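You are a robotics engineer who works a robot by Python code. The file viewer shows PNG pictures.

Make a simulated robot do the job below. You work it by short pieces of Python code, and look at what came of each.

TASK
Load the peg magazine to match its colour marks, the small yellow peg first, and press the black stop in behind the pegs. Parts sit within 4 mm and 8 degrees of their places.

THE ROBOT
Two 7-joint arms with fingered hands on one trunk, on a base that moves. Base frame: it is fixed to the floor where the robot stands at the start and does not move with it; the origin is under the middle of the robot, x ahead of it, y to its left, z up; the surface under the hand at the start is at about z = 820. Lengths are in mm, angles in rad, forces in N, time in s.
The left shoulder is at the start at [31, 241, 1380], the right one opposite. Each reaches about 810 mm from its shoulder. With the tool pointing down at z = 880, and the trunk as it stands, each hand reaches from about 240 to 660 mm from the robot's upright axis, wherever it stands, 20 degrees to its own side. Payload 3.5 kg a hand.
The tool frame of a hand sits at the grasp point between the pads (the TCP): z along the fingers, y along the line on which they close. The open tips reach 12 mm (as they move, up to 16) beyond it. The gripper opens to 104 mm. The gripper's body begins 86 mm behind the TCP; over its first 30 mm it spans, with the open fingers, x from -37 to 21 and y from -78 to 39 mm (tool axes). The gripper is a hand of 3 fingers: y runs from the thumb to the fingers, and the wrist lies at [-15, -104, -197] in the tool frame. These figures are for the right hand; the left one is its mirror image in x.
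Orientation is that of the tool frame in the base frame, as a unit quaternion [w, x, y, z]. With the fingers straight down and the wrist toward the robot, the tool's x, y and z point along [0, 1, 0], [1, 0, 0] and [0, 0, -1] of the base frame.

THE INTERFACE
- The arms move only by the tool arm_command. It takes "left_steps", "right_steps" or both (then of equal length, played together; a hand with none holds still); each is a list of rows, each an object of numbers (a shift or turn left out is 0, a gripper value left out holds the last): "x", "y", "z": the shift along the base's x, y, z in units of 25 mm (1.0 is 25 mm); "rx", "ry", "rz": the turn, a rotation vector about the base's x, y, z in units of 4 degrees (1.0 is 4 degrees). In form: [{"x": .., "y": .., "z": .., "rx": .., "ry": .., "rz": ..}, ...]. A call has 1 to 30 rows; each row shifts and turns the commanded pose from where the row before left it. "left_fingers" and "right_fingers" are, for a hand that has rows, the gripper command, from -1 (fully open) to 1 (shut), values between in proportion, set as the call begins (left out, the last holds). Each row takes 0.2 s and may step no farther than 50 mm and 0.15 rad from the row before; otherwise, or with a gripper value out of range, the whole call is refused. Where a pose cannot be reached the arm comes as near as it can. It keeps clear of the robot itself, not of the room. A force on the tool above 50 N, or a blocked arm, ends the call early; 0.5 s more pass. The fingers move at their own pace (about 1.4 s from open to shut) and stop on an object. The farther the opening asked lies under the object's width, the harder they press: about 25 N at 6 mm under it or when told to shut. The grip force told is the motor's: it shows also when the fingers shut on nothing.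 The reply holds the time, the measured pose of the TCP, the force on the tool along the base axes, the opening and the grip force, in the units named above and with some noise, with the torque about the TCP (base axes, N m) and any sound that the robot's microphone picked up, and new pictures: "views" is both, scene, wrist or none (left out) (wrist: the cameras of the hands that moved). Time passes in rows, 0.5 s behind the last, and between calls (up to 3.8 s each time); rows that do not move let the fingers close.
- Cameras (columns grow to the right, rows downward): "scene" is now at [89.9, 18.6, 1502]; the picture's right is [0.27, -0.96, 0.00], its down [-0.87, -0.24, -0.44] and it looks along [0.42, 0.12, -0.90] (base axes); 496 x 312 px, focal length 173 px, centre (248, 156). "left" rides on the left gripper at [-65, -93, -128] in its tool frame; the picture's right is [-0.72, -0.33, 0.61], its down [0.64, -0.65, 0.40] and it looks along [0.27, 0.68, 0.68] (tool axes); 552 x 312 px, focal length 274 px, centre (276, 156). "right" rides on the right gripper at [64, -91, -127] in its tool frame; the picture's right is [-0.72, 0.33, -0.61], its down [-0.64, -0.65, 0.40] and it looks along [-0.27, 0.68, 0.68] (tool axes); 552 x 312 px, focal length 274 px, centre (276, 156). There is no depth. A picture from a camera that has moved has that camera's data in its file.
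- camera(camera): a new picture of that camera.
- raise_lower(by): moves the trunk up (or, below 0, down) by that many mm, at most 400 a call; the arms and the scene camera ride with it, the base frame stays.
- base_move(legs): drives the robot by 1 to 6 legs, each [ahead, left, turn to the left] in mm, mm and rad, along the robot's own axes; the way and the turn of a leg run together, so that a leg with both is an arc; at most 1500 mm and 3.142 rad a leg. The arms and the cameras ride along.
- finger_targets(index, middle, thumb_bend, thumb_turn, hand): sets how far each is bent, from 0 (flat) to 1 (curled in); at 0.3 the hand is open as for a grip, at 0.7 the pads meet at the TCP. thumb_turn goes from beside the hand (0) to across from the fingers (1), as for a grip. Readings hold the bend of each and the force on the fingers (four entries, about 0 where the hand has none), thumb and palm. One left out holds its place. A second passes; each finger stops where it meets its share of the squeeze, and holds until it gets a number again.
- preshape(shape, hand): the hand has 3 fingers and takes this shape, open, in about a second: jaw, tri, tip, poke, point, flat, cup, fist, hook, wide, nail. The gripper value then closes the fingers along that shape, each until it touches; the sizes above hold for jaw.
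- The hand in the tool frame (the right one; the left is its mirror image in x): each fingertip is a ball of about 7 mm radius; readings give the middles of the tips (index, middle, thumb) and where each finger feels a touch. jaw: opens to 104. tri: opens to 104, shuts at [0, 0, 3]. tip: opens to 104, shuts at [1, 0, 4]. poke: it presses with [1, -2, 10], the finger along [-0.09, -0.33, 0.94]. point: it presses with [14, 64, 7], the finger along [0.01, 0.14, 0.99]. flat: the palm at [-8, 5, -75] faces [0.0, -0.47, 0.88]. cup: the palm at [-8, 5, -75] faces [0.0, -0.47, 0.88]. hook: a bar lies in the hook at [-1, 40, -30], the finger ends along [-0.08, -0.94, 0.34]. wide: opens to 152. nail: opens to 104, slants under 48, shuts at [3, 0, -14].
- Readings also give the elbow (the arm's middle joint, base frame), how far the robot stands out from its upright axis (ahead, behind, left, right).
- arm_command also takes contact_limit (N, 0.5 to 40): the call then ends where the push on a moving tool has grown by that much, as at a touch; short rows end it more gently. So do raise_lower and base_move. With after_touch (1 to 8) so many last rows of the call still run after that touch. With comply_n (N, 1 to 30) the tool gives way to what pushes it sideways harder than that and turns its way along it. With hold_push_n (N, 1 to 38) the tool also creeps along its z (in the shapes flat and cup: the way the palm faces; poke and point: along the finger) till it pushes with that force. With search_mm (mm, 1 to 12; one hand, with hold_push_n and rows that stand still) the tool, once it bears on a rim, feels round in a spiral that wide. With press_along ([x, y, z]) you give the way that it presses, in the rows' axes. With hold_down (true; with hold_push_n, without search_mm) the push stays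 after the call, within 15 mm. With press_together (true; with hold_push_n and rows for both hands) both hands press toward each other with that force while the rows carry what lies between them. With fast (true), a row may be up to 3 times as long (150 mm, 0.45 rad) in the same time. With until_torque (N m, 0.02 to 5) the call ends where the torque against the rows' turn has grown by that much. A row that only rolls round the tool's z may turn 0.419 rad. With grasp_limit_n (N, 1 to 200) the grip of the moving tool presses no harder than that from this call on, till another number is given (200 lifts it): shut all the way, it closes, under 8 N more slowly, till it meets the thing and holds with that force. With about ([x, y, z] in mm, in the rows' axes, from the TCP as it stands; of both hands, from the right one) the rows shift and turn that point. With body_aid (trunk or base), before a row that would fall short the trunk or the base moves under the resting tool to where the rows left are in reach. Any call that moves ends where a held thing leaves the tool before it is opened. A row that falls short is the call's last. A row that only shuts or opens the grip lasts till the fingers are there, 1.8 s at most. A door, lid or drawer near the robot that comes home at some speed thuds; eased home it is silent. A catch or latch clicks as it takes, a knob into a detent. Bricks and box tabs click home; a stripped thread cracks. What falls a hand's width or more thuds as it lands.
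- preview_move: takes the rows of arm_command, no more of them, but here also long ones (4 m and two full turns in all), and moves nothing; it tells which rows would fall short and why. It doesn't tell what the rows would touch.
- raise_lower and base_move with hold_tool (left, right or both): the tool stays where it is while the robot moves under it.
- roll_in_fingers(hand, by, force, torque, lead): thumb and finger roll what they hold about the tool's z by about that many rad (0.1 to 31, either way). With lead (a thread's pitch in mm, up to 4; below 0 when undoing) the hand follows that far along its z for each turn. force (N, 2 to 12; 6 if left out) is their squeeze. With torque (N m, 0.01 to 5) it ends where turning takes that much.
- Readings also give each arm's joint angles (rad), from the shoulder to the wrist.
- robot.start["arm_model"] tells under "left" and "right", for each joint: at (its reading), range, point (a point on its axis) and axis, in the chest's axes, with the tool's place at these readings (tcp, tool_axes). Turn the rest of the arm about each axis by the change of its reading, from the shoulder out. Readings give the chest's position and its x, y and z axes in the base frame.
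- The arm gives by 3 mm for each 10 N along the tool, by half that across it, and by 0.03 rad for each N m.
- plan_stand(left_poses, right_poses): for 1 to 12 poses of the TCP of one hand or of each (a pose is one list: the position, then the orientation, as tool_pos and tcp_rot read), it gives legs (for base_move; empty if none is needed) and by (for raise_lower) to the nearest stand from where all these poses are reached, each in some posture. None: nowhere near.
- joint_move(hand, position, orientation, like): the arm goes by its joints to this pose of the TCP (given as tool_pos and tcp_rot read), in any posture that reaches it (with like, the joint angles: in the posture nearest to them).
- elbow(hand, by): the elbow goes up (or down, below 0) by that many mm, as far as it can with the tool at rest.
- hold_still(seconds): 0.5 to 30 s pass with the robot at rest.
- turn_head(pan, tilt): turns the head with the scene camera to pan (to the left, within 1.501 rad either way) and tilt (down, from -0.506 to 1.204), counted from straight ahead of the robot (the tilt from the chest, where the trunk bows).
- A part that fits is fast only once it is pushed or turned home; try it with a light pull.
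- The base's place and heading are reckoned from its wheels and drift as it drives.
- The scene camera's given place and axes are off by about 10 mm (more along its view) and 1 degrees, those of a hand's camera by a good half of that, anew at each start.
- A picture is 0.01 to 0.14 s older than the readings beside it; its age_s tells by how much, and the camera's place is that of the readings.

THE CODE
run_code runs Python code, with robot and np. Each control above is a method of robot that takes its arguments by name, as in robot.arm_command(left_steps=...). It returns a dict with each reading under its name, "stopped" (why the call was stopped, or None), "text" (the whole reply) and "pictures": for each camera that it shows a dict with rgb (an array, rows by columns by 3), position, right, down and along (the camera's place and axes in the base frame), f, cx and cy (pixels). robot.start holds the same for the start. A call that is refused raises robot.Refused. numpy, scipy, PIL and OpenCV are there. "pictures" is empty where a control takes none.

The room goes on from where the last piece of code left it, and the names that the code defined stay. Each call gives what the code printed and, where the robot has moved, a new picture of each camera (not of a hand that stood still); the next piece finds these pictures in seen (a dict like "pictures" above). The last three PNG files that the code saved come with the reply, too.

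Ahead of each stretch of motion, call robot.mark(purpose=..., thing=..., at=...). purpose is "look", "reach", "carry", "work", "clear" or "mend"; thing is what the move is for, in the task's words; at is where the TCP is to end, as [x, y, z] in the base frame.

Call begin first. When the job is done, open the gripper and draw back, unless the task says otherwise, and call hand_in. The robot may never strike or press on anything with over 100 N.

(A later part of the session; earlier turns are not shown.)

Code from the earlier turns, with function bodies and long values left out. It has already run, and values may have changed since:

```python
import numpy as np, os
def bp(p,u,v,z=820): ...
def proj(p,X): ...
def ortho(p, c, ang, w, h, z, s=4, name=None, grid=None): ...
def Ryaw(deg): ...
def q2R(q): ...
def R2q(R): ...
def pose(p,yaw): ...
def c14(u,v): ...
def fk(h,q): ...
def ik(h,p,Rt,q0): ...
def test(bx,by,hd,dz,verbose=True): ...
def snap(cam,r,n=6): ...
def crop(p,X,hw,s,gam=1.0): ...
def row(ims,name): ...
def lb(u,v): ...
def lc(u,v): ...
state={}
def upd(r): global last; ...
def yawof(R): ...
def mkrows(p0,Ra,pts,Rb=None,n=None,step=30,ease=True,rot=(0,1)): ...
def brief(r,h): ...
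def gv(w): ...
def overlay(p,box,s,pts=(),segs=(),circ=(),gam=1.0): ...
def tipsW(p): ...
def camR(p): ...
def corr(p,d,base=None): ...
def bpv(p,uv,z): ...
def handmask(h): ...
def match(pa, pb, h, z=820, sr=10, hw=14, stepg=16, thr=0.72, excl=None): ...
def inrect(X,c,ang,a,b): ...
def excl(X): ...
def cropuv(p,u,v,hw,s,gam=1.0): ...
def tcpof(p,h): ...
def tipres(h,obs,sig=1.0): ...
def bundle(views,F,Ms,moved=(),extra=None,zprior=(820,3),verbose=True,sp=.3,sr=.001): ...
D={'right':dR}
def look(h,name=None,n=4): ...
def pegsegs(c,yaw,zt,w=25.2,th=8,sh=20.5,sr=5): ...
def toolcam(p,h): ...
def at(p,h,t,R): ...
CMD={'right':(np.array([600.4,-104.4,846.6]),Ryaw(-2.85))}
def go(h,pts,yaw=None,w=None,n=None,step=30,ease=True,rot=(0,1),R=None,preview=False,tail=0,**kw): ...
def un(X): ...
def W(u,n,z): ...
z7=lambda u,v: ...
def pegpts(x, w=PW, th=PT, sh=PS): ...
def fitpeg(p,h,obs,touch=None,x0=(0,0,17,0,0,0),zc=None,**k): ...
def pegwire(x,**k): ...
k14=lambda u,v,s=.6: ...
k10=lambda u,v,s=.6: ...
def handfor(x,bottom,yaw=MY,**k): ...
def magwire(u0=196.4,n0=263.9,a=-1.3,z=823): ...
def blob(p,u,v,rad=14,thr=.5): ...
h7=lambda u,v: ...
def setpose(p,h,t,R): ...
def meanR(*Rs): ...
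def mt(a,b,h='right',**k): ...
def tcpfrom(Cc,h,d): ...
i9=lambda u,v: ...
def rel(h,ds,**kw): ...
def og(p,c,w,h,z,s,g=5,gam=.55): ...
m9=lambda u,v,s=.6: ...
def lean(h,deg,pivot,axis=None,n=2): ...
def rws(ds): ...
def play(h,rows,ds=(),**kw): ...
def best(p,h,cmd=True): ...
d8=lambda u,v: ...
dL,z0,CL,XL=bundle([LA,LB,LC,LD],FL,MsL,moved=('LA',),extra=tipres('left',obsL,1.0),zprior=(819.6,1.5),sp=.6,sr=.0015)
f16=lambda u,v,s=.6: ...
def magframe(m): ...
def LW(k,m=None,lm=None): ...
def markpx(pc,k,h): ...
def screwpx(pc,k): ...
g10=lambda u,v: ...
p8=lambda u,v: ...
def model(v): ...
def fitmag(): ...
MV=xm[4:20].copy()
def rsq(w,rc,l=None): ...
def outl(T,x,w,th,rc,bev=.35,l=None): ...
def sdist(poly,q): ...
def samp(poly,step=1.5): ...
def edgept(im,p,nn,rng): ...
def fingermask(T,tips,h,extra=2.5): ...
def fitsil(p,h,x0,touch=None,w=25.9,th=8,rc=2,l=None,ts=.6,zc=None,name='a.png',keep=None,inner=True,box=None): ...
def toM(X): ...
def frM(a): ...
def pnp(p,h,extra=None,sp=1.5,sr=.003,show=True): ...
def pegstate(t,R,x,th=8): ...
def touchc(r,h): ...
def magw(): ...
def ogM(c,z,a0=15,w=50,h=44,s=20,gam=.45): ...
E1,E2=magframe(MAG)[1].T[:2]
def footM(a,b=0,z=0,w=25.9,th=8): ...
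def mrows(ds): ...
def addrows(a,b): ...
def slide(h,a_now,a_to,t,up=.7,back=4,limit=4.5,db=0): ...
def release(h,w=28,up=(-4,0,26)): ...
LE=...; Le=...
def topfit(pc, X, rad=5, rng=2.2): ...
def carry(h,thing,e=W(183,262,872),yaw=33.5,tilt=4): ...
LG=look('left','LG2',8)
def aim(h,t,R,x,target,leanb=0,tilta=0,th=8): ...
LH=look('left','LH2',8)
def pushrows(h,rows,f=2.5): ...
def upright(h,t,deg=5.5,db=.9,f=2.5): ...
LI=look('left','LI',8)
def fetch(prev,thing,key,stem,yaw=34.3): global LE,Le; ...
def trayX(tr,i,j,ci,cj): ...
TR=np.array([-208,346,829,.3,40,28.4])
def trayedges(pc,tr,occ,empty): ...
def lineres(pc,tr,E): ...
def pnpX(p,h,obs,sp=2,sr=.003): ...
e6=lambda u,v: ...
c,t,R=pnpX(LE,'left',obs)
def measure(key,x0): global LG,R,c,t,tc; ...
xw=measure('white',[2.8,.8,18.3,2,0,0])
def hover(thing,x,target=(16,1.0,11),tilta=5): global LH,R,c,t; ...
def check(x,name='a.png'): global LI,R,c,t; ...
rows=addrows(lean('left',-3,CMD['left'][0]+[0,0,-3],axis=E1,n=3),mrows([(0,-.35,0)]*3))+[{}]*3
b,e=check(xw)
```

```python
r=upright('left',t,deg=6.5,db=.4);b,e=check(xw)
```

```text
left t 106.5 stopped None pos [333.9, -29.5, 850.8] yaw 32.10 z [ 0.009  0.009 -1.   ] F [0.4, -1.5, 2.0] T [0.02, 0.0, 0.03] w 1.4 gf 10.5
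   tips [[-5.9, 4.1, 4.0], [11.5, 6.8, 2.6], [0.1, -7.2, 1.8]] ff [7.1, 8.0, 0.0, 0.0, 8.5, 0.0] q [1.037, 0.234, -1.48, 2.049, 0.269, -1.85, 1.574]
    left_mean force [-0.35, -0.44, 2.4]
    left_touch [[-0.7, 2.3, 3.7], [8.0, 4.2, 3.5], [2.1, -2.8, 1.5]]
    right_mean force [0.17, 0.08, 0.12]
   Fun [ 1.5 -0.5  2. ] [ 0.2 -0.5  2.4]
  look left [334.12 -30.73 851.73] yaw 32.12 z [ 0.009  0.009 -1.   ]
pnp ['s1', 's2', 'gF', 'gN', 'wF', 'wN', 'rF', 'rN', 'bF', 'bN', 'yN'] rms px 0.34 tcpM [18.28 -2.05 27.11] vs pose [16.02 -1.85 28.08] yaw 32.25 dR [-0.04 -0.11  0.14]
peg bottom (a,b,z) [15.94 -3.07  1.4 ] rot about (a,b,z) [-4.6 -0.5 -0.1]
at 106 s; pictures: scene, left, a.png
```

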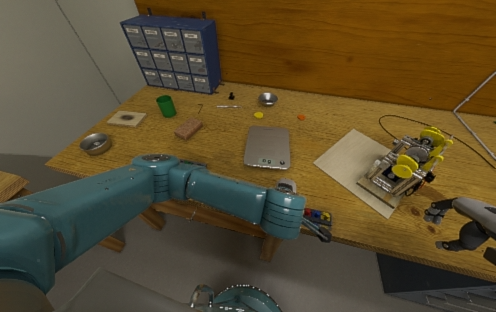

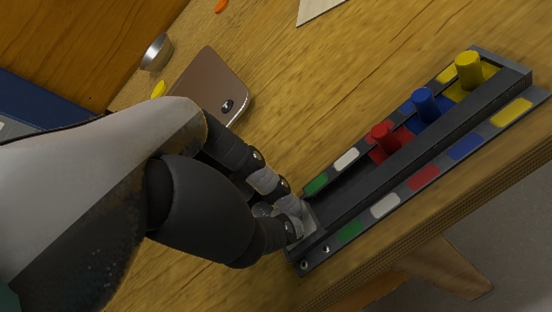

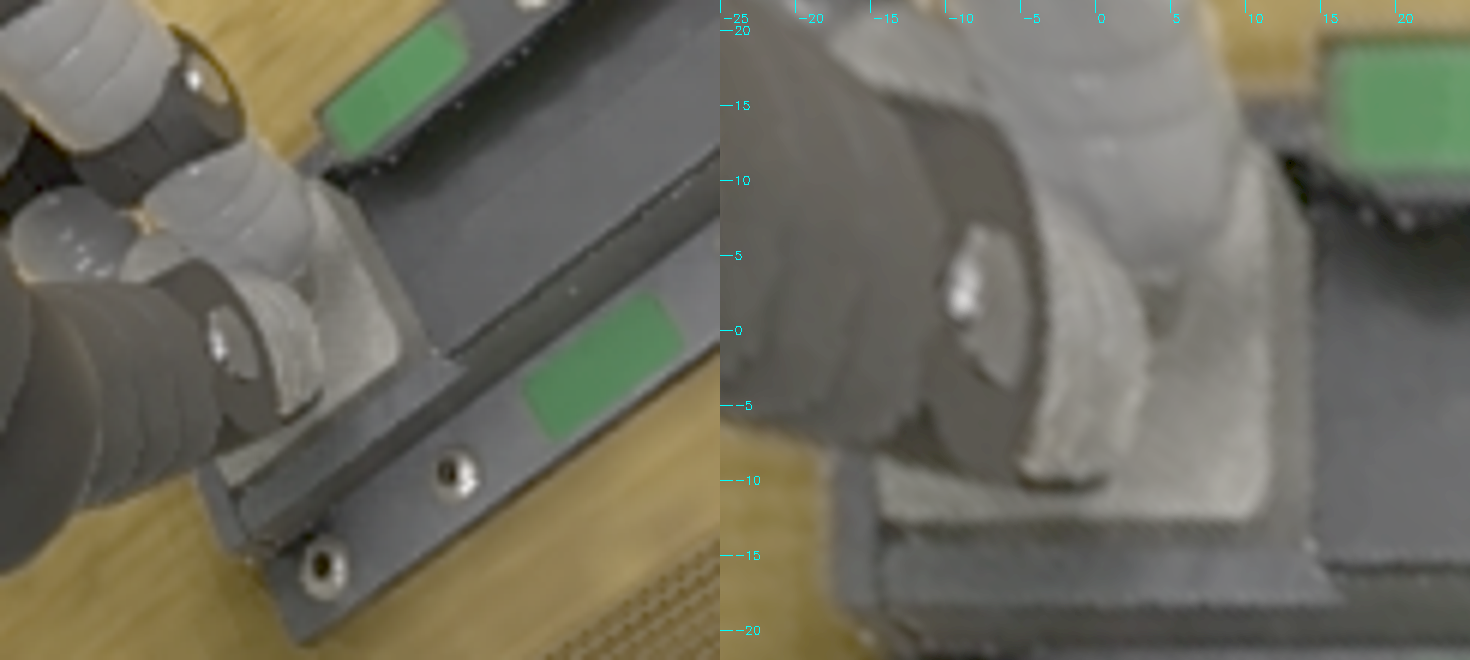

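```python
robot.mark(purpose="work",thing="white peg",at=[float(v) for v in (CMD['left'][0]+E1*54).round()])
r=slide('left',13.8,69.2,t,up=.8,db=-.1)
LJ=look('left','LJ',6);Lj=best(LJ,'left',False)
c,t,R=pnp(LJ,'left');pegstate(t,R,xw)
ogM(c,8.5,a0=105,w=120,h=60,s=10).save('a.png')
```

```text
left t 110.8 stopped None pos [363.0, -75.6, 850.2] yaw 32.22 z [ 0.042 -0.048 -0.998] F [-0.5, 0.9, 1.6] T [0.05, 0.0, 0.0] w 0.2 gf 10.1
   tips [[-5.9, 4.1, 4.0], [12.1, 6.8, 4.4], [-0.2, -7.2, 3.8]] ff [5.1, 8.4, 0.0, 0.0, 7.7, 0.0] q [1.016, 0.096, -1.461, 1.915, 0.239, -1.81, 1.588]
    left_mean force [-0.55, 0.6, 1.99]
    left_touch [[-2.2, 3.0, 2.6], [7.6, 4.6, 6.1], [2.2, -2.8, 3.6]]
    right_mean force [0.05, -0.32, -0.05]
   Fun [-1.   0.1  1.6] [-0.8 -0.1  2. ] 19
  look left [362.94 -76.31 851.45] yaw 32.19 z [ 0.041 -0.05  -0.998]
pnp ['s2', 'gN', 'wN', 'rN', 'bF', 'bN', 'yF', 'yN'] rms px 0.31 tcpM [71.62 -2.53 27.79] vs pose [70.23 -2.43 27.64] yaw 32.32 dR [-0.01 -0.07  0.12]
peg bottom (a,b,z) [70.95 -3.64  1.98] rot about (a,b,z) [-4.8 -4.2 -0.2]
at 111 s; pictures: scene, left, a.png
```

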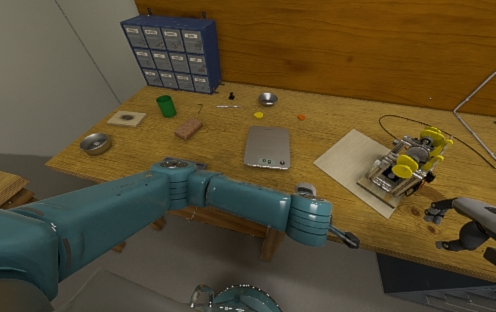

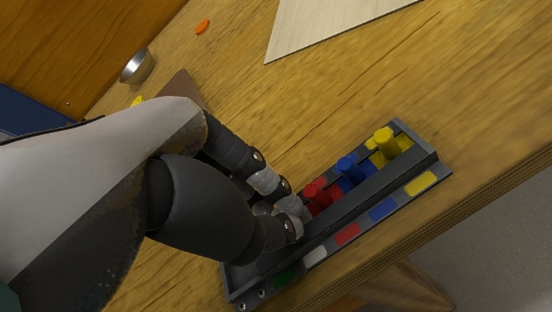

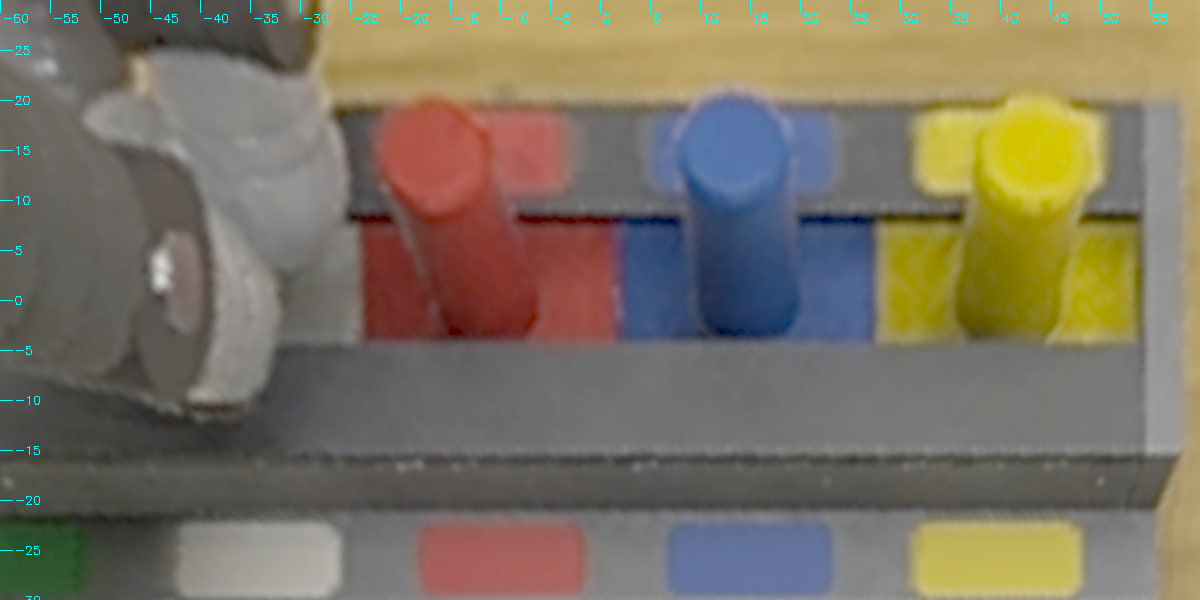

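```python
r=fetch("white peg","green peg",'green',(-129.5,344.5))
overlay(Le,(200,140,460,312),5,segs=[[trayX(TR,i,j,*c) for c in [(-1,1),(1,1),(1,-1),(-1,-1),(-1,1)]] for i in range(4) for j in range(2)],gam=.55).save('c.png')
```

```text
left t 113.4 stopped None pos [361.0, -71.9, 875.2] yaw 32.12 z [ 0.043 -0.051 -0.998] F [0.0, 0.4, -0.2] T [-0.02, 0.01, -0.04] w 28.9 gf 0.1
   tips [[-5.7, 20.8, 4.6], [10.9, 20.9, 2.4], [1.9, -20.6, 2.2]] ff [0.0, 0.0, 0.1, 0.0, 0.0, 0.0] q [1.058, 0.099, -1.426, 1.97, 0.29, -1.869, 1.583]
  look left [360.61 -72.   877.67] yaw 32.26 z [ 0.04  -0.05  -0.998]
pnp ['wN', 'rN', 'bF', 'bN', 'yF', 'yN'] rms px 0.23 tcpM [67.34 -2.18 53.91] vs pose [65.53 -1.97 53.72] yaw 32.25 dR [ 0.   -0.1   0.07]
left t 116.9 stopped None pos [214.3, 297.6, 851.8] yaw 34.31 z [-0.007 -0.001 -1.   ] F [0.2, 0.4, -0.2] T [-0.01, 0.0, 0.03] w 28.9 gf 0.0
   tips [[-5.7, 20.8, 4.6], [10.9, 20.9, 2.4], [1.9, -20.6, 2.2]] ff [0.1, 0.0, 0.1, 0.1, 0.0, 0.0] q [0.873, 1.311, -1.134, 2.133, 0.613, -1.007, 1.117]
  look left [213.07 296.28 852.23] yaw 34.33 z [-0.007 -0.001 -1.   ]
top px [278.193 216.964] 25 0.26 stem in tool [ 4.499  1.901 -0.456] tcp [-127.355  343.365  851.944]
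at 117 s; pictures: scene, left, b.png, a.png, c.png
```

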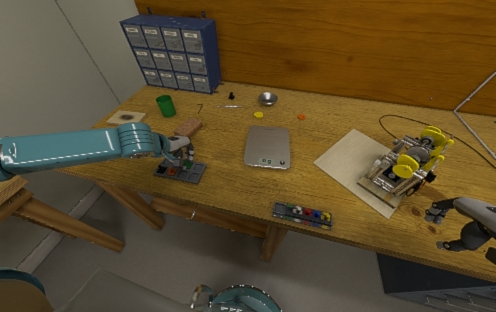

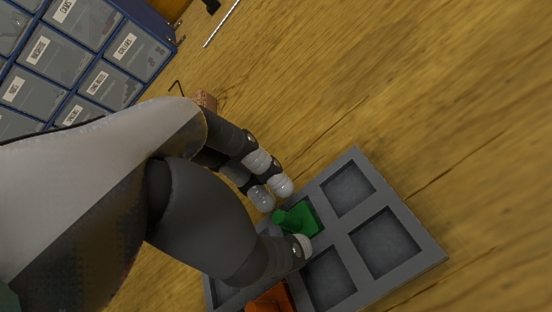

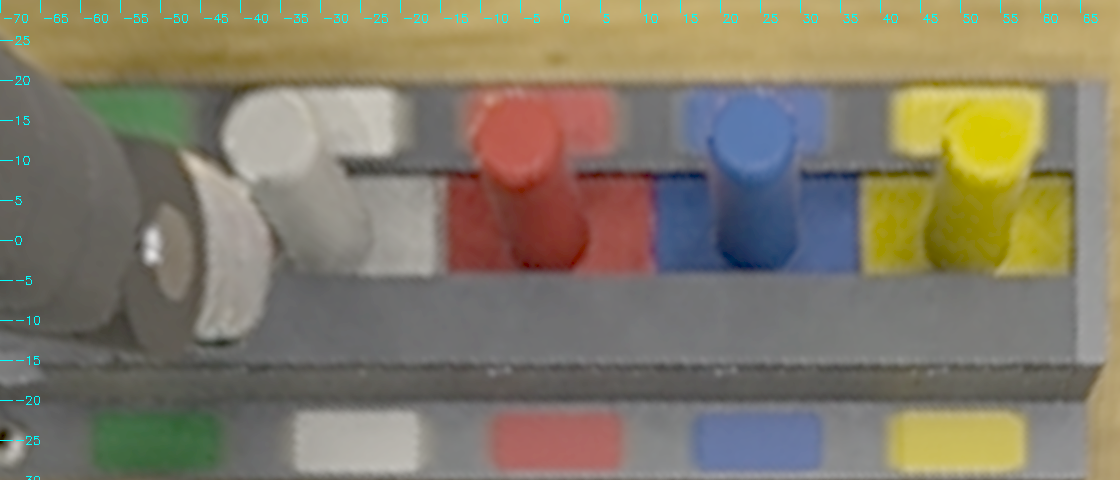

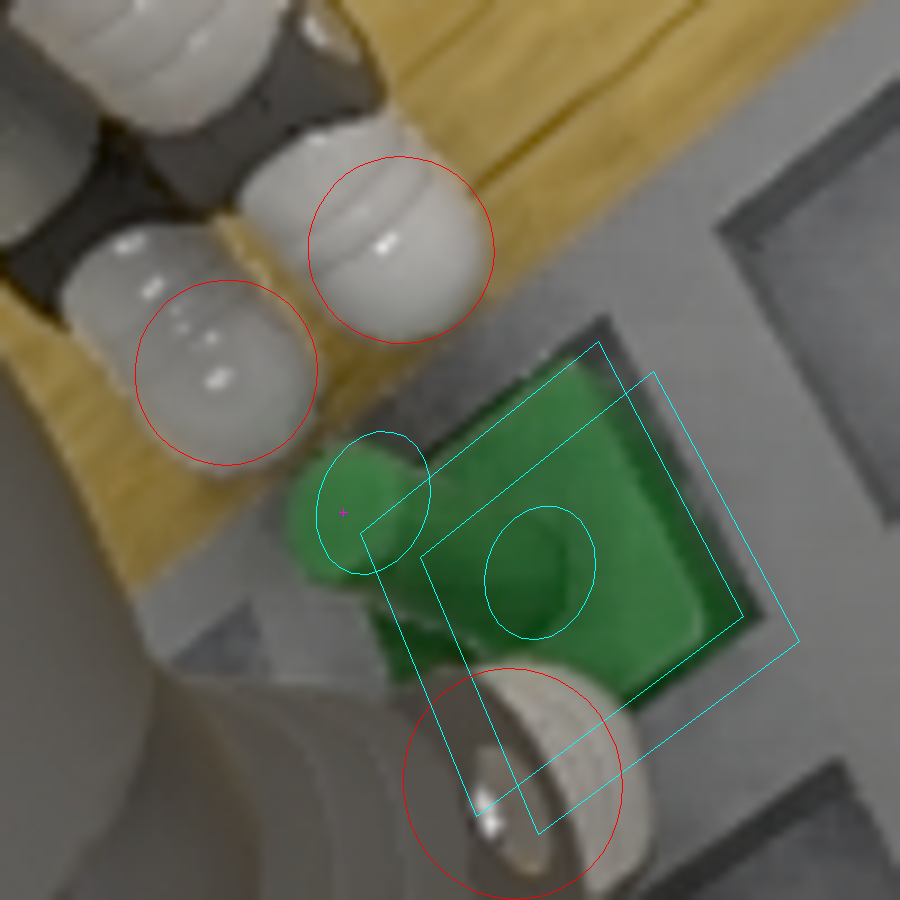

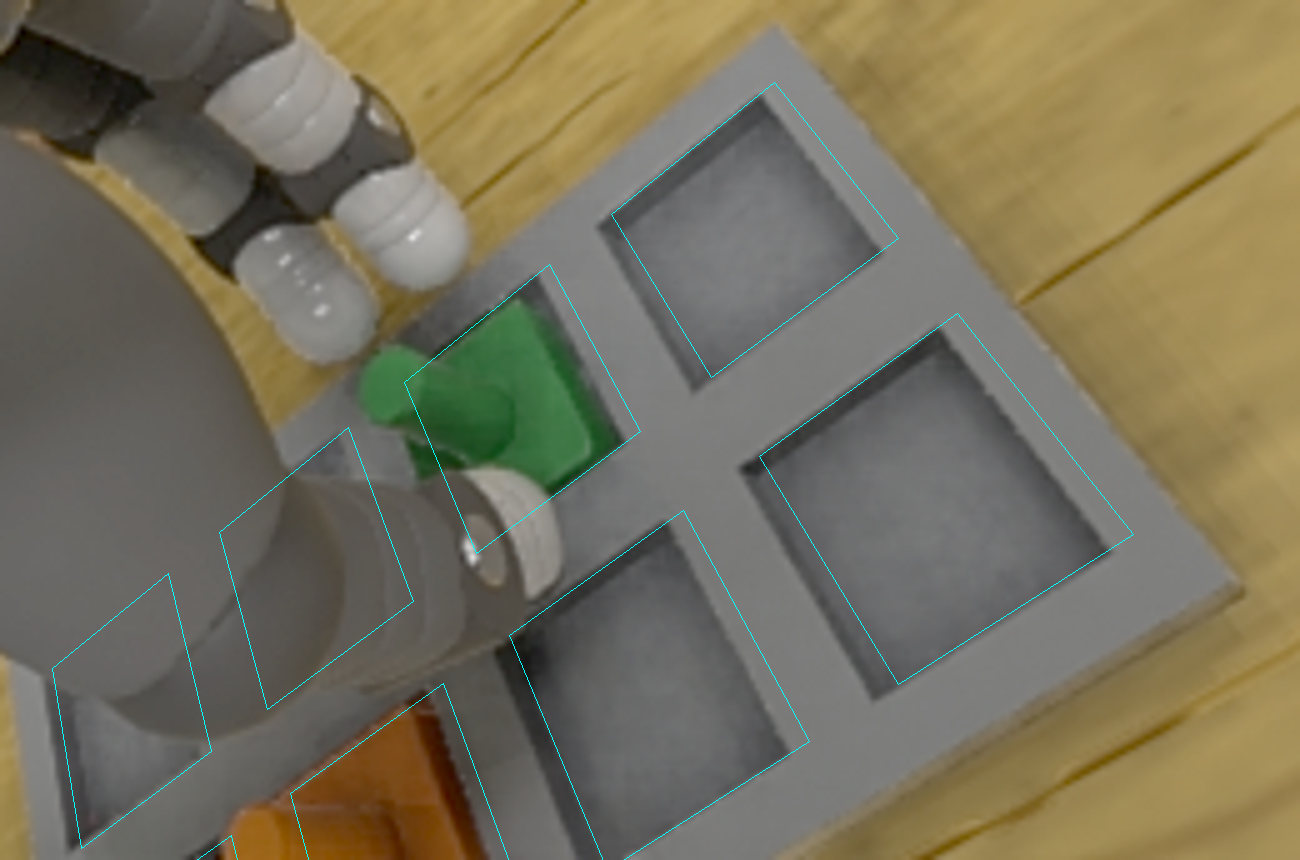

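```python
e5=lambda u,v:np.array([200+u/5,140+v/5])
obs=[(trayX(TR,*k),e5(*uv)) for k,uv in [((3,0,1,1),(762,93)),((3,0,-1,1),(596,225)),((3,0,1,-1),(884,250)),((3,0,-1,-1),(695,393)),((3,1,1,1),(941,328)),((3,1,-1,1),(738,467)),((3,1,1,-1),(1115,550)),((3,1,-1,-1),(875,702)),((2,1,1,1),(666,525)),((2,1,1,-1),(790,755)),((2,0,1,1),(537,277))]]
c,t,R=pnpX(LE,'left',obs)
X=bp(c,278.2,217,852.4);s=R.T@(X-t);print(un(X),s)
CMD['left']=(t,meanR(state['left'][1],q2R(last['left_tcp_rot'])))
dz=float(np.clip(851.4-t[2],-1.5,2))
if abs(s[0]-1)<5 and abs(s[1]-1)<4:
    r=rel('left',[(-(s[0]-1.0),s[1]-1.0,dz)]+[(0,0,0)]*5,w=0,grasp_limit_n=10)
    LF=look('left','LF',6);Lf=best(LF,'left');print(touchc(r,'left'))
    overlay(Lf,(240,160,340,260),8,gam=.6).save('a.png')
```

```text
rms px 0.37 tcp [-125.044  343.843  850.915] yaw 34.40
[-129.001  344.965  852.4  ] [ 3.951  1.145 -1.485]
left t 118.5 stopped None pos [213.3, 300.1, 852.8] yaw 34.31 z [-0.007 -0.001 -1.   ] F [-0.1, -0.4, 0.0] T [0.03, 0.0, -0.01] w 3.4 gf 7.1
   tips [[-6.1, 8.3, 4.7], [10.6, 6.7, 4.2], [0.0, -12.0, 2.5]] ff [1.0, 0.6, 0.0, 0.1, 0.9, 0.0] q [0.874, 1.318, -1.133, 2.129, 0.62, -1.0, 1.112]
    left_mean force [-0.02, -0.15, 0.39]
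    left_touch [[-2.6, 4.3, 4.0], [6.2, 1.3, 3.7], [-0.2, -5.2, 3.5]]
    right_mean force [0.05, -0.11, 0.03]
   un [-129.5  344.6  852.8] cmd [-128.   344.   851.4] Fun [ 0.3 -0.3  0. ]
  look left [213.62 299.04 852.54] yaw 34.35 z [-0.004 -0.003 -1.   ]
[-3.05 -1.85  3.6 ]
at 118 s; pictures: scene, left, a.png
```

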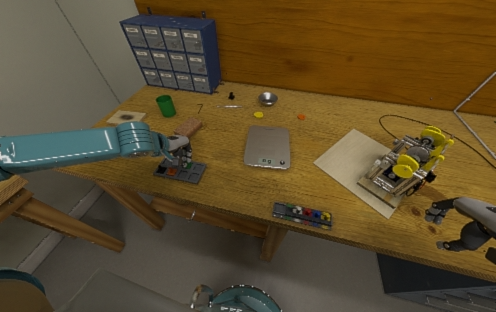

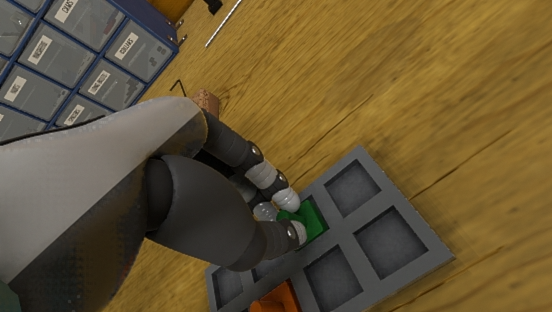

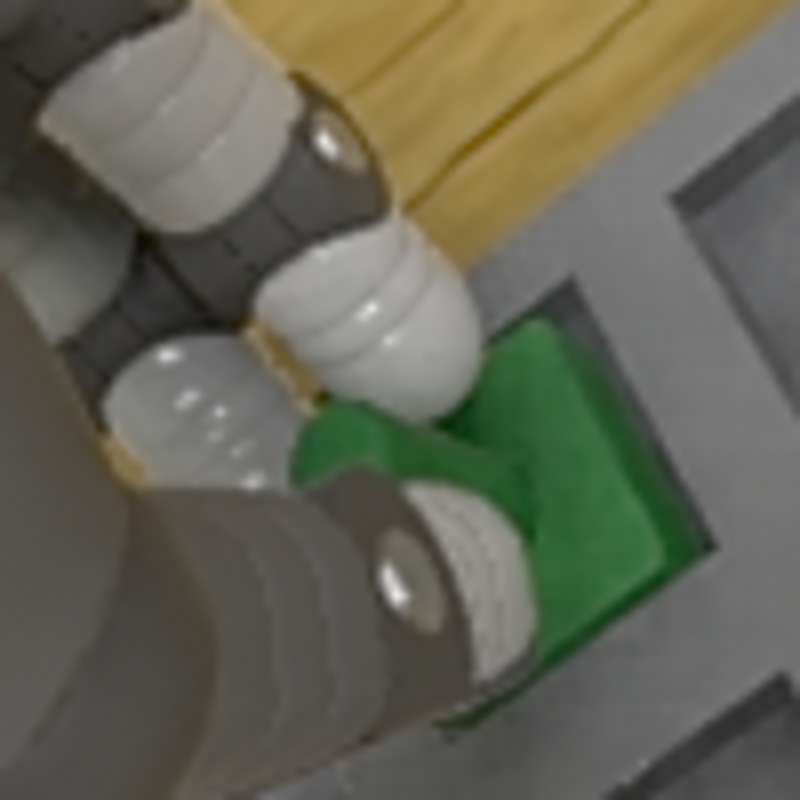

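```python
r=robot.hold_still(seconds=.5);upd(r);brief(r,'left')
if min(r['left_finger forces'][i] for i in (0,1,4))>1.5:
    r=carry('left',"green peg",tilt=6)
    xgr=measure('green',[1.5,.5,18.3,3,0,2])
```

```text
left t 119.0 stopped None pos [213.2, 300.0, 852.7] yaw 34.31 z [-0.007 -0.001 -1.   ] F [-0.3, -1.0, 0.0] T [-0.04, 0.02, -0.01] w 2.9 gf 7.0
   tips [[-5.9, 7.4, 4.2], [10.4, 5.8, 2.7], [-0.9, -9.4, 1.3]] ff [4.0, 1.8, 0.0, 0.1, 5.1, 0.0] q [0.874, 1.318, -1.133, 2.129, 0.62, -1.0, 1.112]
    left_mean force [-0.05, -0.31, -0.16]
    left_touch [[-2.4, 3.9, 4.5], [7.5, 2.6, 2.2], [0.7, -4.1, 3.1]]
    right_mean force [-0.17, 0.17, 0.36]
left t 122.0 stopped None pos [317.3, -4.5, 871.7] yaw 33.44 z [ 0.089  0.056 -0.994] F [0.7, 0.1, 0.7] T [0.02, 0.05, 0.04] w 2.1 gf 7.7
   tips [[-5.9, 7.4, 4.2], [11.0, 5.4, 3.7], [0.3, -9.6, 3.4]] ff [4.7, 3.2, 0.0, 0.1, 5.1, 0.0] q [0.983, 0.316, -1.44, 2.194, 0.14, -1.929, 1.532]
    left_touch [[-1.1, 4.2, 4.0], [6.8, 2.8, 3.9], [1.9, -3.7, 3.1]]
  look left [318.18  -4.67 873.14] yaw 33.44 z [ 0.086  0.054 -0.995]
pnp ['s1', 's2', 'gF', 'gN', 'wF', 'wN', 'rF', 'rN', 'yF'] rms px 0.49 tcpM [-12.81  -1.27  47.95] vs pose [-13.76  -1.25  49.09] yaw 33.60 dR [-0.03 -0.1   0.13]
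[1.857 0.635 3.767]
peg [ 2.4 -0.1 19.   1.9 -0.6 -1.1] sd [0.3 0.4 0.9 1.2 1.1 0.7] n 53 35 rms 0.34 tail [-1.2  0.3] bottom [ 2.3 -0.3 27. ]
peg bottom (a,b,z) [-15.05   1.15  21.03] rot about (a,b,z) [ 4.  -0.8  1.7]
at 122 s; pictures: scene, left, a.png
```

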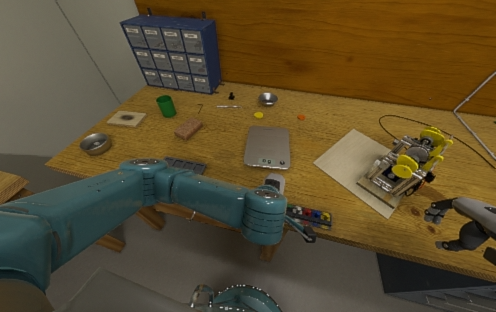

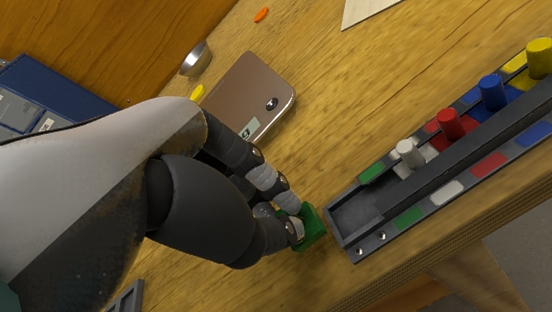

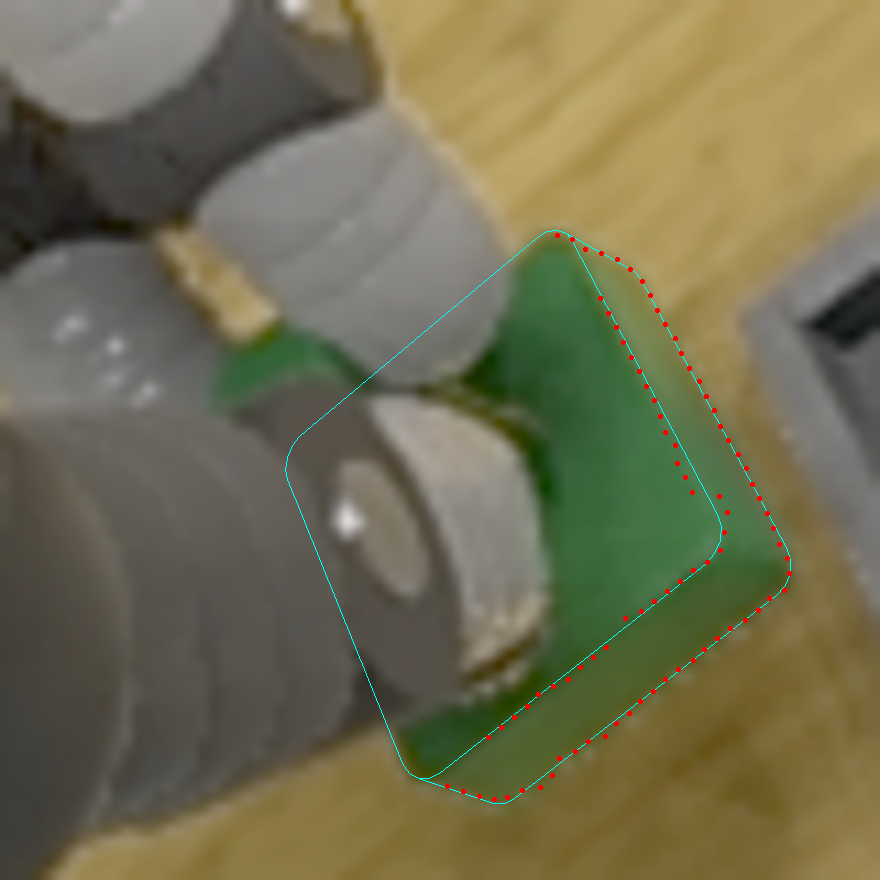

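```python
b,e=hover("green peg",xgr,target=(16.3,.8,11),tilta=5)
```

```text
left t 123.2 stopped None pos [335.3, -30.0, 861.7] yaw 31.71 z [ 0.101  0.071 -0.992] F [-0.4, -0.5, 0.2] T [-0.03, 0.02, -0.01] w 2.1 gf 7.1
   tips [[-5.9, 7.4, 4.2], [11.0, 5.4, 3.7], [0.3, -9.6, 3.4]] ff [4.7, 3.3, 0.1, 0.0, 5.1, 0.0] q [0.995, 0.223, -1.492, 2.1, 0.105, -1.906, 1.541]
    left_touch [[-2.2, 3.8, 4.1], [6.7, 3.5, 2.6], [2.3, -2.1, 3.2]]
  look left [334.4  -29.91 862.08] yaw 31.73 z [ 0.103  0.072 -0.992]
pnp ['s1', 's2', 'gF', 'gN', 'wF', 'wN', 'rF', 'rN', 'bN', 'yN'] rms px 0.40 tcpM [18.22 -1.83 38.43] vs pose [17.16 -1.15 38.71] yaw 31.92 dR [-0.04 -0.15  0.18]
peg bottom (a,b,z) [15.8   1.19 11.59] rot about (a,b,z) [ 5.2 -0.4  0.1]
peg [ 2.  -0.9 18.6  6.1 -0.9 -1.6] sd [0.2 0.3 0.5 1.2 1.1 0.8] n 49 32 rms 0.35 tail [-0.  -0.6] bottom [ 1.9 -1.8 26.6]
peg bottom (a,b,z) [16.19 -0.28 11.83] rot about (a,b,z) [ 1.  -0.6  0.6]
at 123 s; pictures: scene, left, a.png, b.png
```

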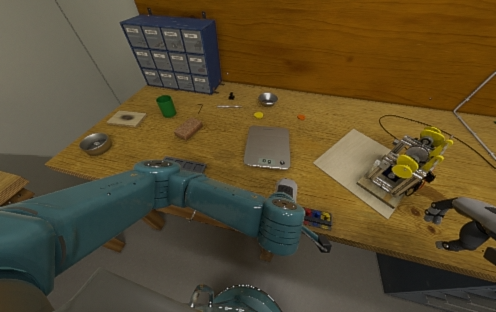

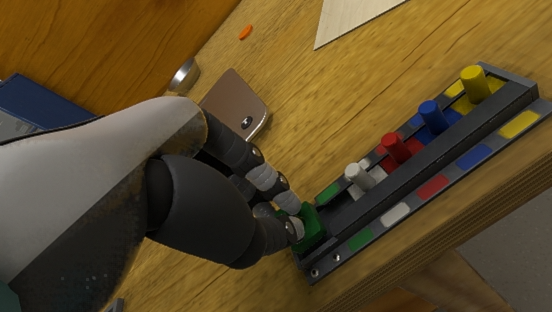

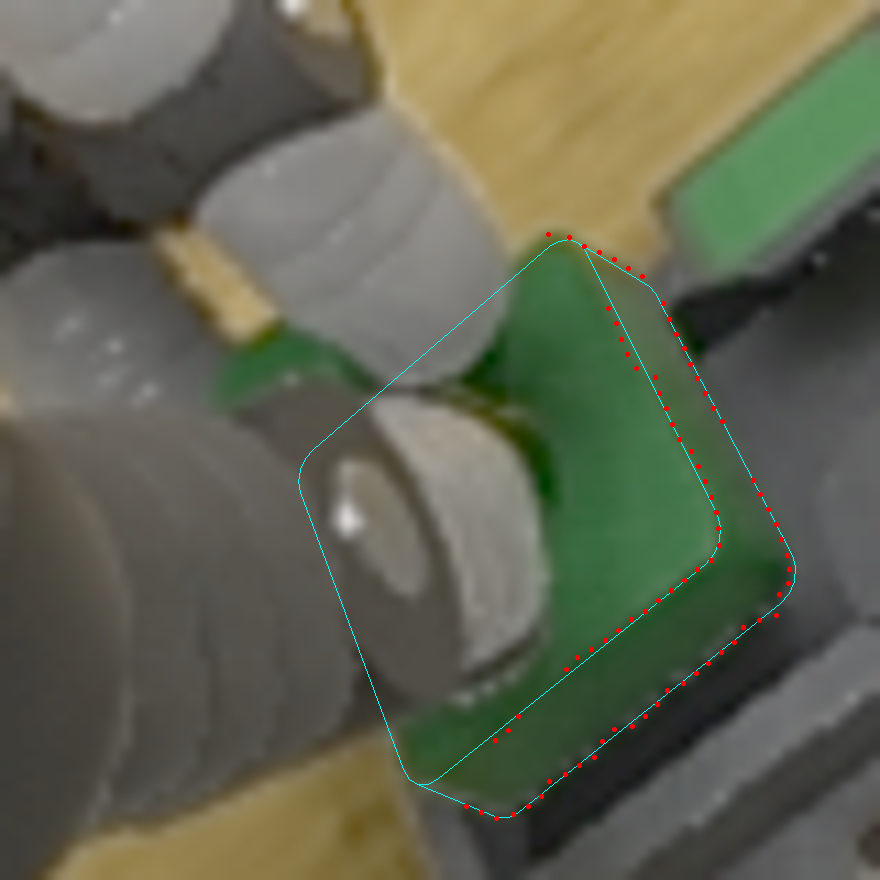

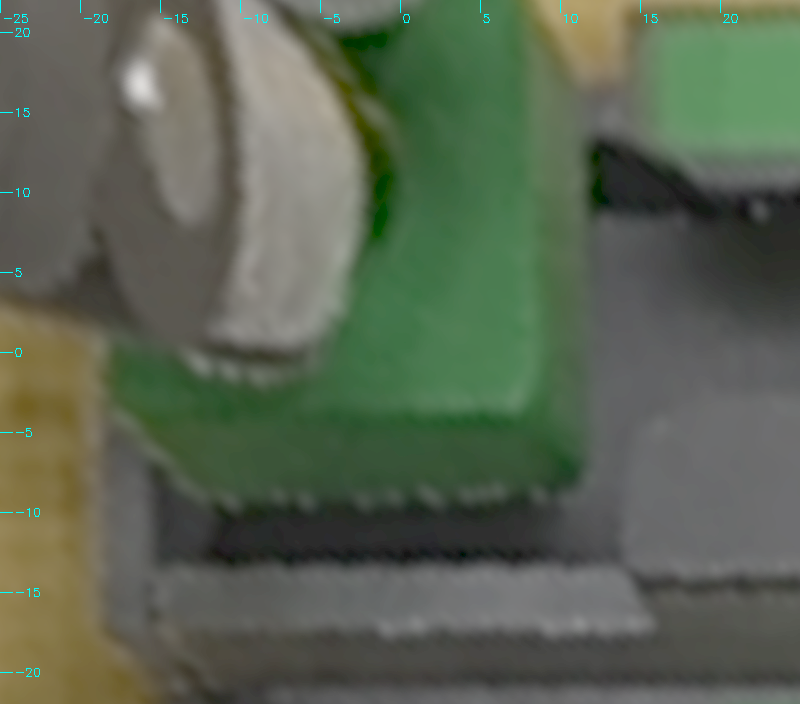

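```python
robot.mark(purpose="carry",thing="green peg",at=[float(v) for v in (CMD['left'][0]+W(0,0,-9)).round()])
r=pushrows('left',mrows([(.2,-.1,0),(0,0,0)]+[(0,-.65,0)]*5+[(0,0,0)]*3))
b,e=check(xgr)
```

```text
left t 125.4 stopped None pos [334.3, -32.2, 852.3] yaw 31.82 z [ 0.105  0.07  -0.992] F [0.9, 0.9, 3.0] T [-0.03, 0.0, 0.0] w 2.3 gf 8.2
   tips [[-5.9, 7.4, 4.2], [10.7, 5.9, 3.9], [0.3, -9.6, 3.4]] ff [5.8, 5.7, 0.0, 0.1, 5.3, 0.1] q [0.977, 0.225, -1.508, 2.089, 0.082, -1.892, 1.55]
    left_mean force [0.35, 0.24, 0.62]
    left_touch [[-2.0, 4.5, 3.8], [6.9, 4.9, 3.5], [1.7, -3.5, 3.5]]
    right_mean force [-0.26, 0.49, -0.16]
   Fun [-0.2  1.2  3. ] [-0.   0.4  0.6]
  look left [332.16 -33.48 853.95] yaw 31.86 z [ 0.103  0.07  -0.992]
pnp ['s1', 's2', 'gF', 'gN', 'wF', 'wN', 'rF', 'rN', 'bN', 'yN'] rms px 0.42 tcpM [18.58 -4.74 30.03] vs pose [17.88 -3.98 29.94] yaw 31.98 dR [-0.03 -0.08  0.12]
peg bottom (a,b,z) [16.23 -1.68  3.19] rot about (a,b,z) [ 5.3 -0.5  0.1]
at 125 s; pictures: scene, left, a.png
```

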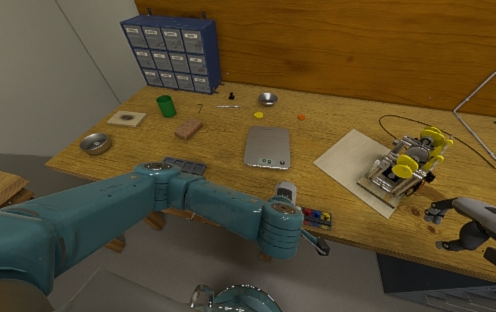

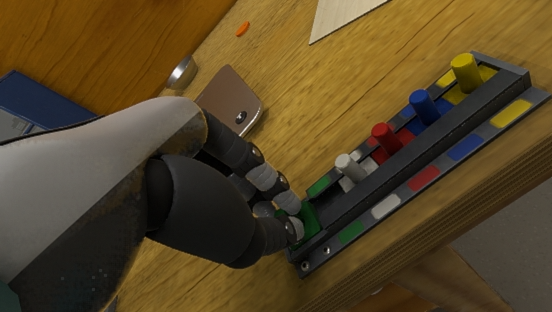

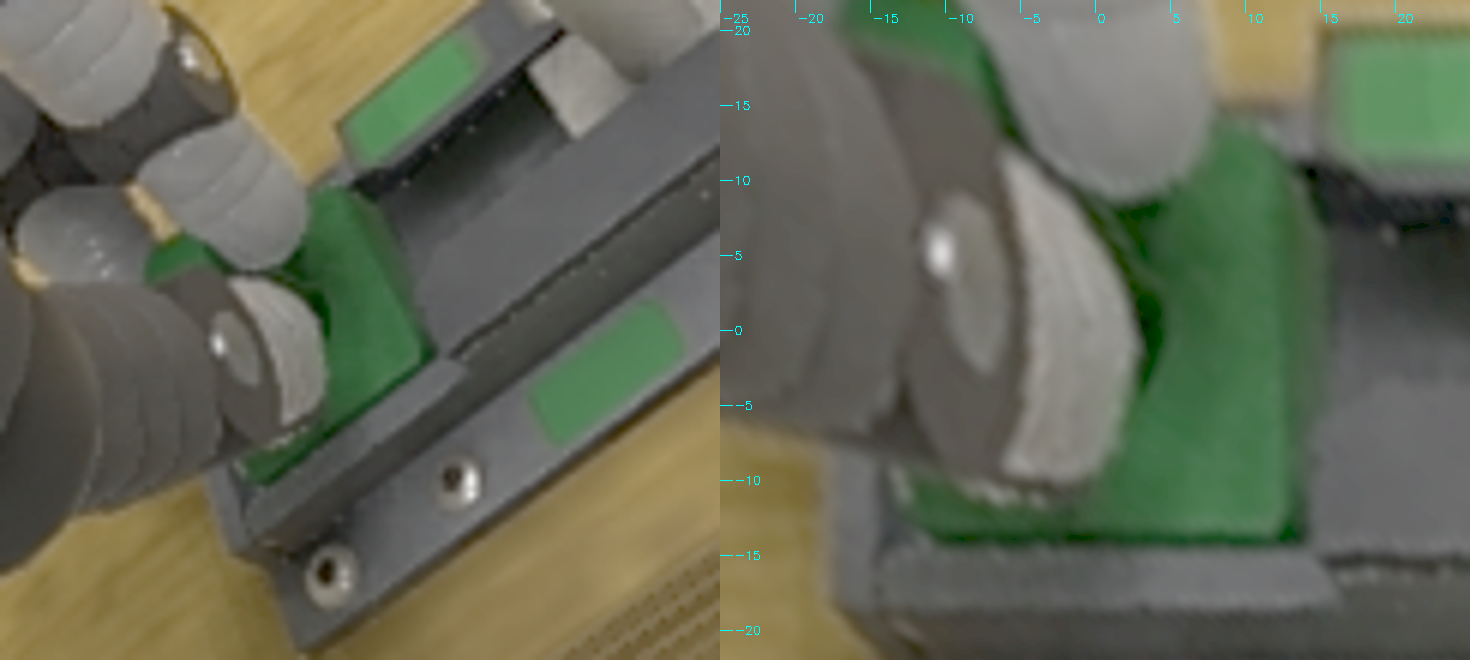

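```python
r=upright('left',t,deg=4.6,db=.7);b,e=check(xgr,'b.png')
if b[2]<3 and r['stopped'] is None:
    robot.mark(purpose="work",thing="green peg",at=[float(v) for v in (CMD['left'][0]+E1*27).round()])
    r=slide('left',b[0]-1.2,44.0,t,up=.8,db=-.1,limit=5)
    LJ=look('left','LJ',6);Lj=best(LJ,'left',False)
    c,t,R=pnp(LJ,'left');pegstate(t,R,xgr)
    ogM(c,8.5,a0=80,w=170,h=60,s=8).save('a.png')
```

```text
left t 126.8 stopped None pos [334.3, -31.6, 852.3] yaw 31.68 z [ 0.033  0.03  -0.999] F [-0.8, -1.1, 2.0] T [-0.02, -0.05, -0.04] w 1.9 gf 10.3
   tips [[-6.2, 6.6, 3.4], [10.7, 5.9, 3.9], [-0.1, -8.4, 1.7]] ff [7.2, 6.2, 0.1, 0.1, 7.3, 0.0] q [0.977, 0.223, -1.445, 2.061, 0.178, -1.876, 1.513]
    left_mean force [-0.16, -0.58, 3.26]
    left_touch [[-2.3, 3.9, 4.5], [7.3, 4.3, 3.0], [2.2, -2.6, 3.3]]
    right_mean force [-0.01, -0.2, -0.12]
   Fun [ 0.5 -1.3  2. ] [ 0.4 -0.5  3.3]
  look left [335.58 -32.32 852.54] yaw 31.68 z [ 0.034  0.031 -0.999]
pnp ['s1', 's2', 'gF', 'gN', 'wF', 'wN', 'rF', 'rN', 'bN', 'yN'] rms px 0.34 tcpM [18.93 -2.43 28.88] vs pose [18.07 -2.07 29.23] yaw 31.87 dR [-0.04 -0.1   0.18]
peg bottom (a,b,z) [16.45 -1.56  1.88] rot about (a,b,z) [ 0.6 -0.2  0.1]
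left t 129.8 stopped None pos [349.8, -53.4, 852.7] yaw 31.87 z [ 0.069 -0.027 -0.997] F [-0.6, 1.4, -0.2] T [-0.01, -0.01, 0.02] w 3.7 gf 7.0
   tips [[-6.2, 6.6, 3.4], [10.6, 7.4, 3.0], [1.0, -8.5, 2.3]] ff [5.5, 7.6, 0.0, 0.0, 4.7, 0.0] q [0.956, 0.175, -1.429, 2.014, 0.155, -1.829, 1.534]
    left_mean force [-0.44, 1.14, 0.01]
    left_touch [[-2.0, 4.5, 2.9], [6.1, 3.7, 5.1], [2.1, -3.0, 2.6]]
    right_mean force [-0.09, -0.03, 0.19]
   Fun [-1.5  0.3 -0.2] [-1.2  0.3  0. ] 14
  look left [350.58 -53.2  854.22] yaw 32.00 z [ 0.07  -0.026 -0.997]
pnp ['s1', 's2', 'wF', 'wN', 'rF', 'rN', 'bF', 'bN', 'yN'] rms px 0.37 tcpM [45.65 -1.82 29.78] vs pose [44.27 -0.85 30.27] yaw 32.10 dR [-0.06 -0.09  0.16]
peg bottom (a,b,z) [45.   -0.96  2.68] rot about (a,b,z) [ 0.6 -4.1  0.1]
at 130 s; pictures: scene, left, b.png, a.png
```

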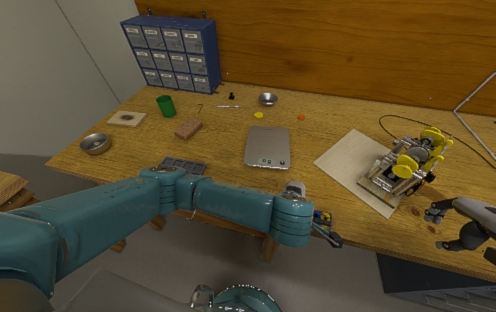

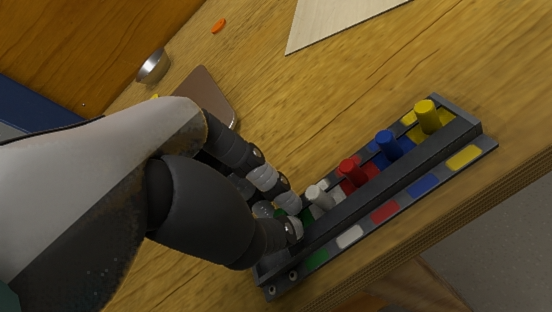

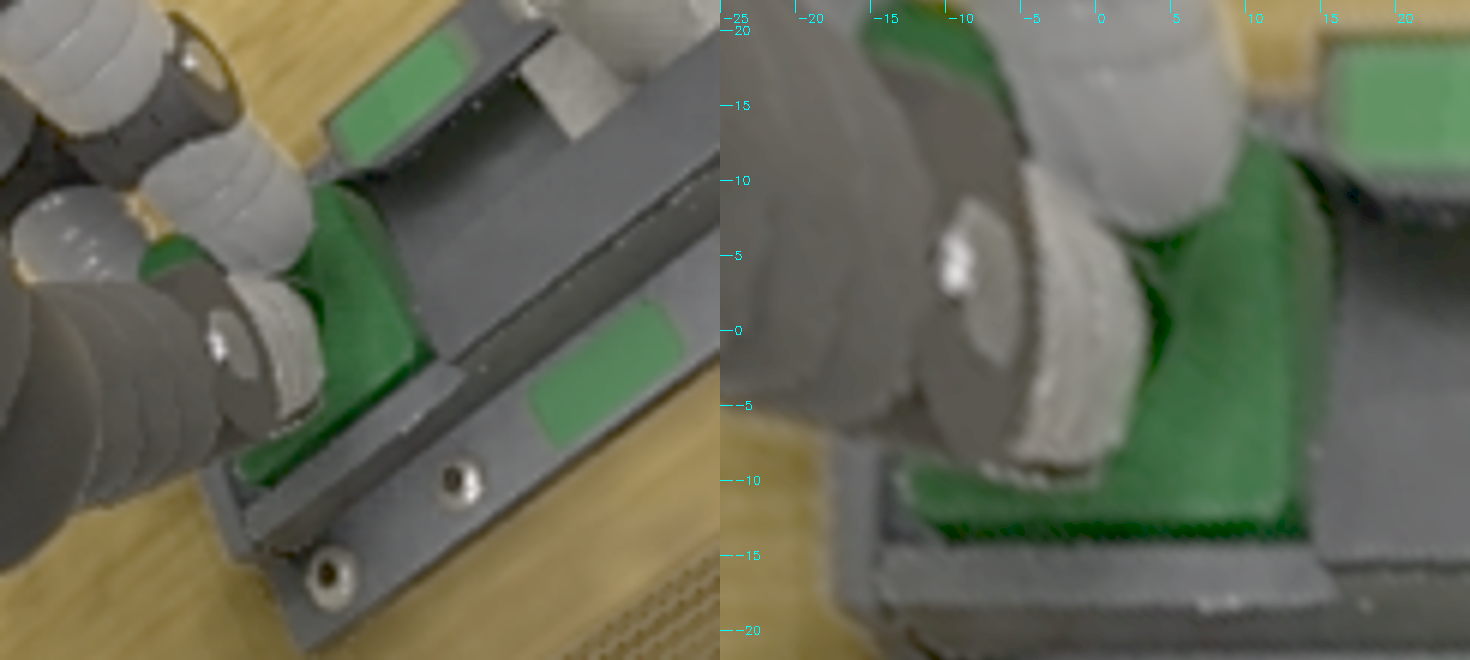

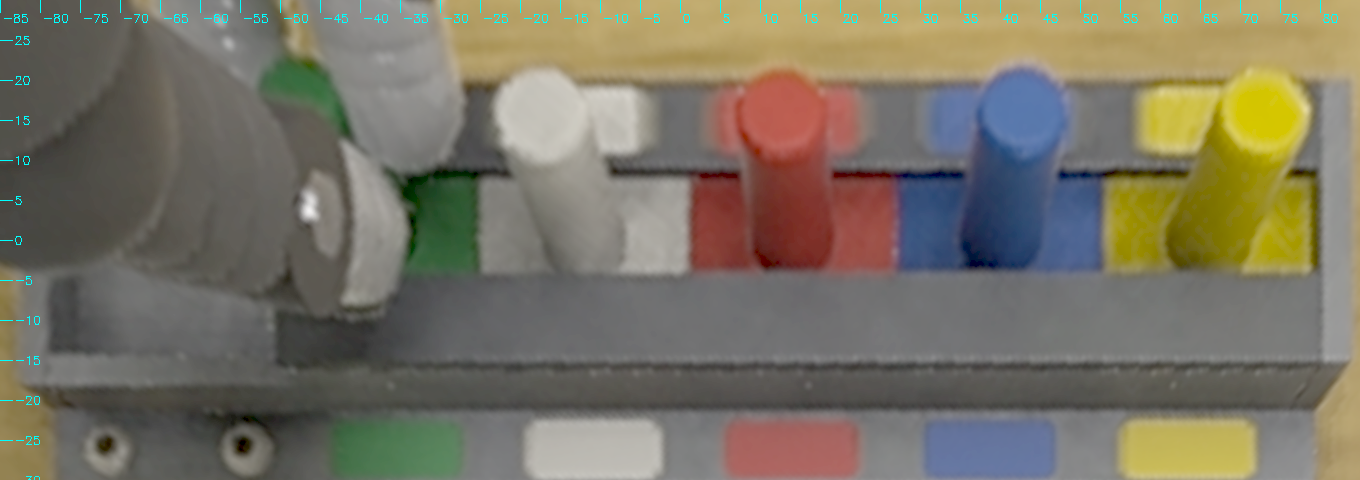

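```python
robot.mark(purpose="clear",thing="green peg",at=[float(v) for v in (CMD['left'][0]+W(-4,0,26)).round()])
r=release('left',30,up=(-6,0,32))
LK=look('left','LK',8);best(LK,'left');c,t,R=pnp(LK,'left');ogM(c,8.5,a0=80,w=170,h=60,s=8).save('b.png')
Xs=W(-107,822,835)
ims=[]
for n,p in [('LD',CL['LD']),('LEg',Le),('LK',c),('LG',corr(LG,D['left']))]:
    u,v=proj(p,Xs);print(n,u,v)
    if 5<u<547 and -5<v<307: ims.append(cropuv(p,u,max(v,20),20,10,.4))
row(ims,'a.png')
```

```text
left t 132.7 stopped None pos [345.3, -48.7, 885.0] yaw 32.03 z [ 0.074 -0.027 -0.997] F [0.4, -0.8, -0.1] T [0.02, 0.0, 0.01] w 28.5 gf 0.0
   tips [[-6.3, 21.6, 3.8], [10.8, 22.6, 3.6], [0.1, -22.4, 3.5]] ff [0.0, 0.1, 0.1, 0.0, 0.0, 0.0] q [1.002, 0.176, -1.384, 2.087, 0.215, -1.911, 1.522]
  look left [345.62 -49.91 884.9 ] yaw 31.93 z [ 0.074 -0.028 -0.997]
pnp ['s1', 's2', 'gF', 'gN', 'wF', 'wN', 'rF', 'rN', 'bF', 'bN', 'yN'] rms px 0.37 tcpM [39.69 -2.76 61.31] vs pose [38.37 -2.64 61.88] yaw 32.14 dR [-0.01 -0.14  0.19]
LD 234.66824111071662 -2.292794138959266
LEg 210.22369135237042 2.6820396432483733
LK 116.79090259793594 130.47927933373114
LG 149.176125543344 119.36194453577761
at 133 s; pictures: scene, left, b.png, a.png
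```

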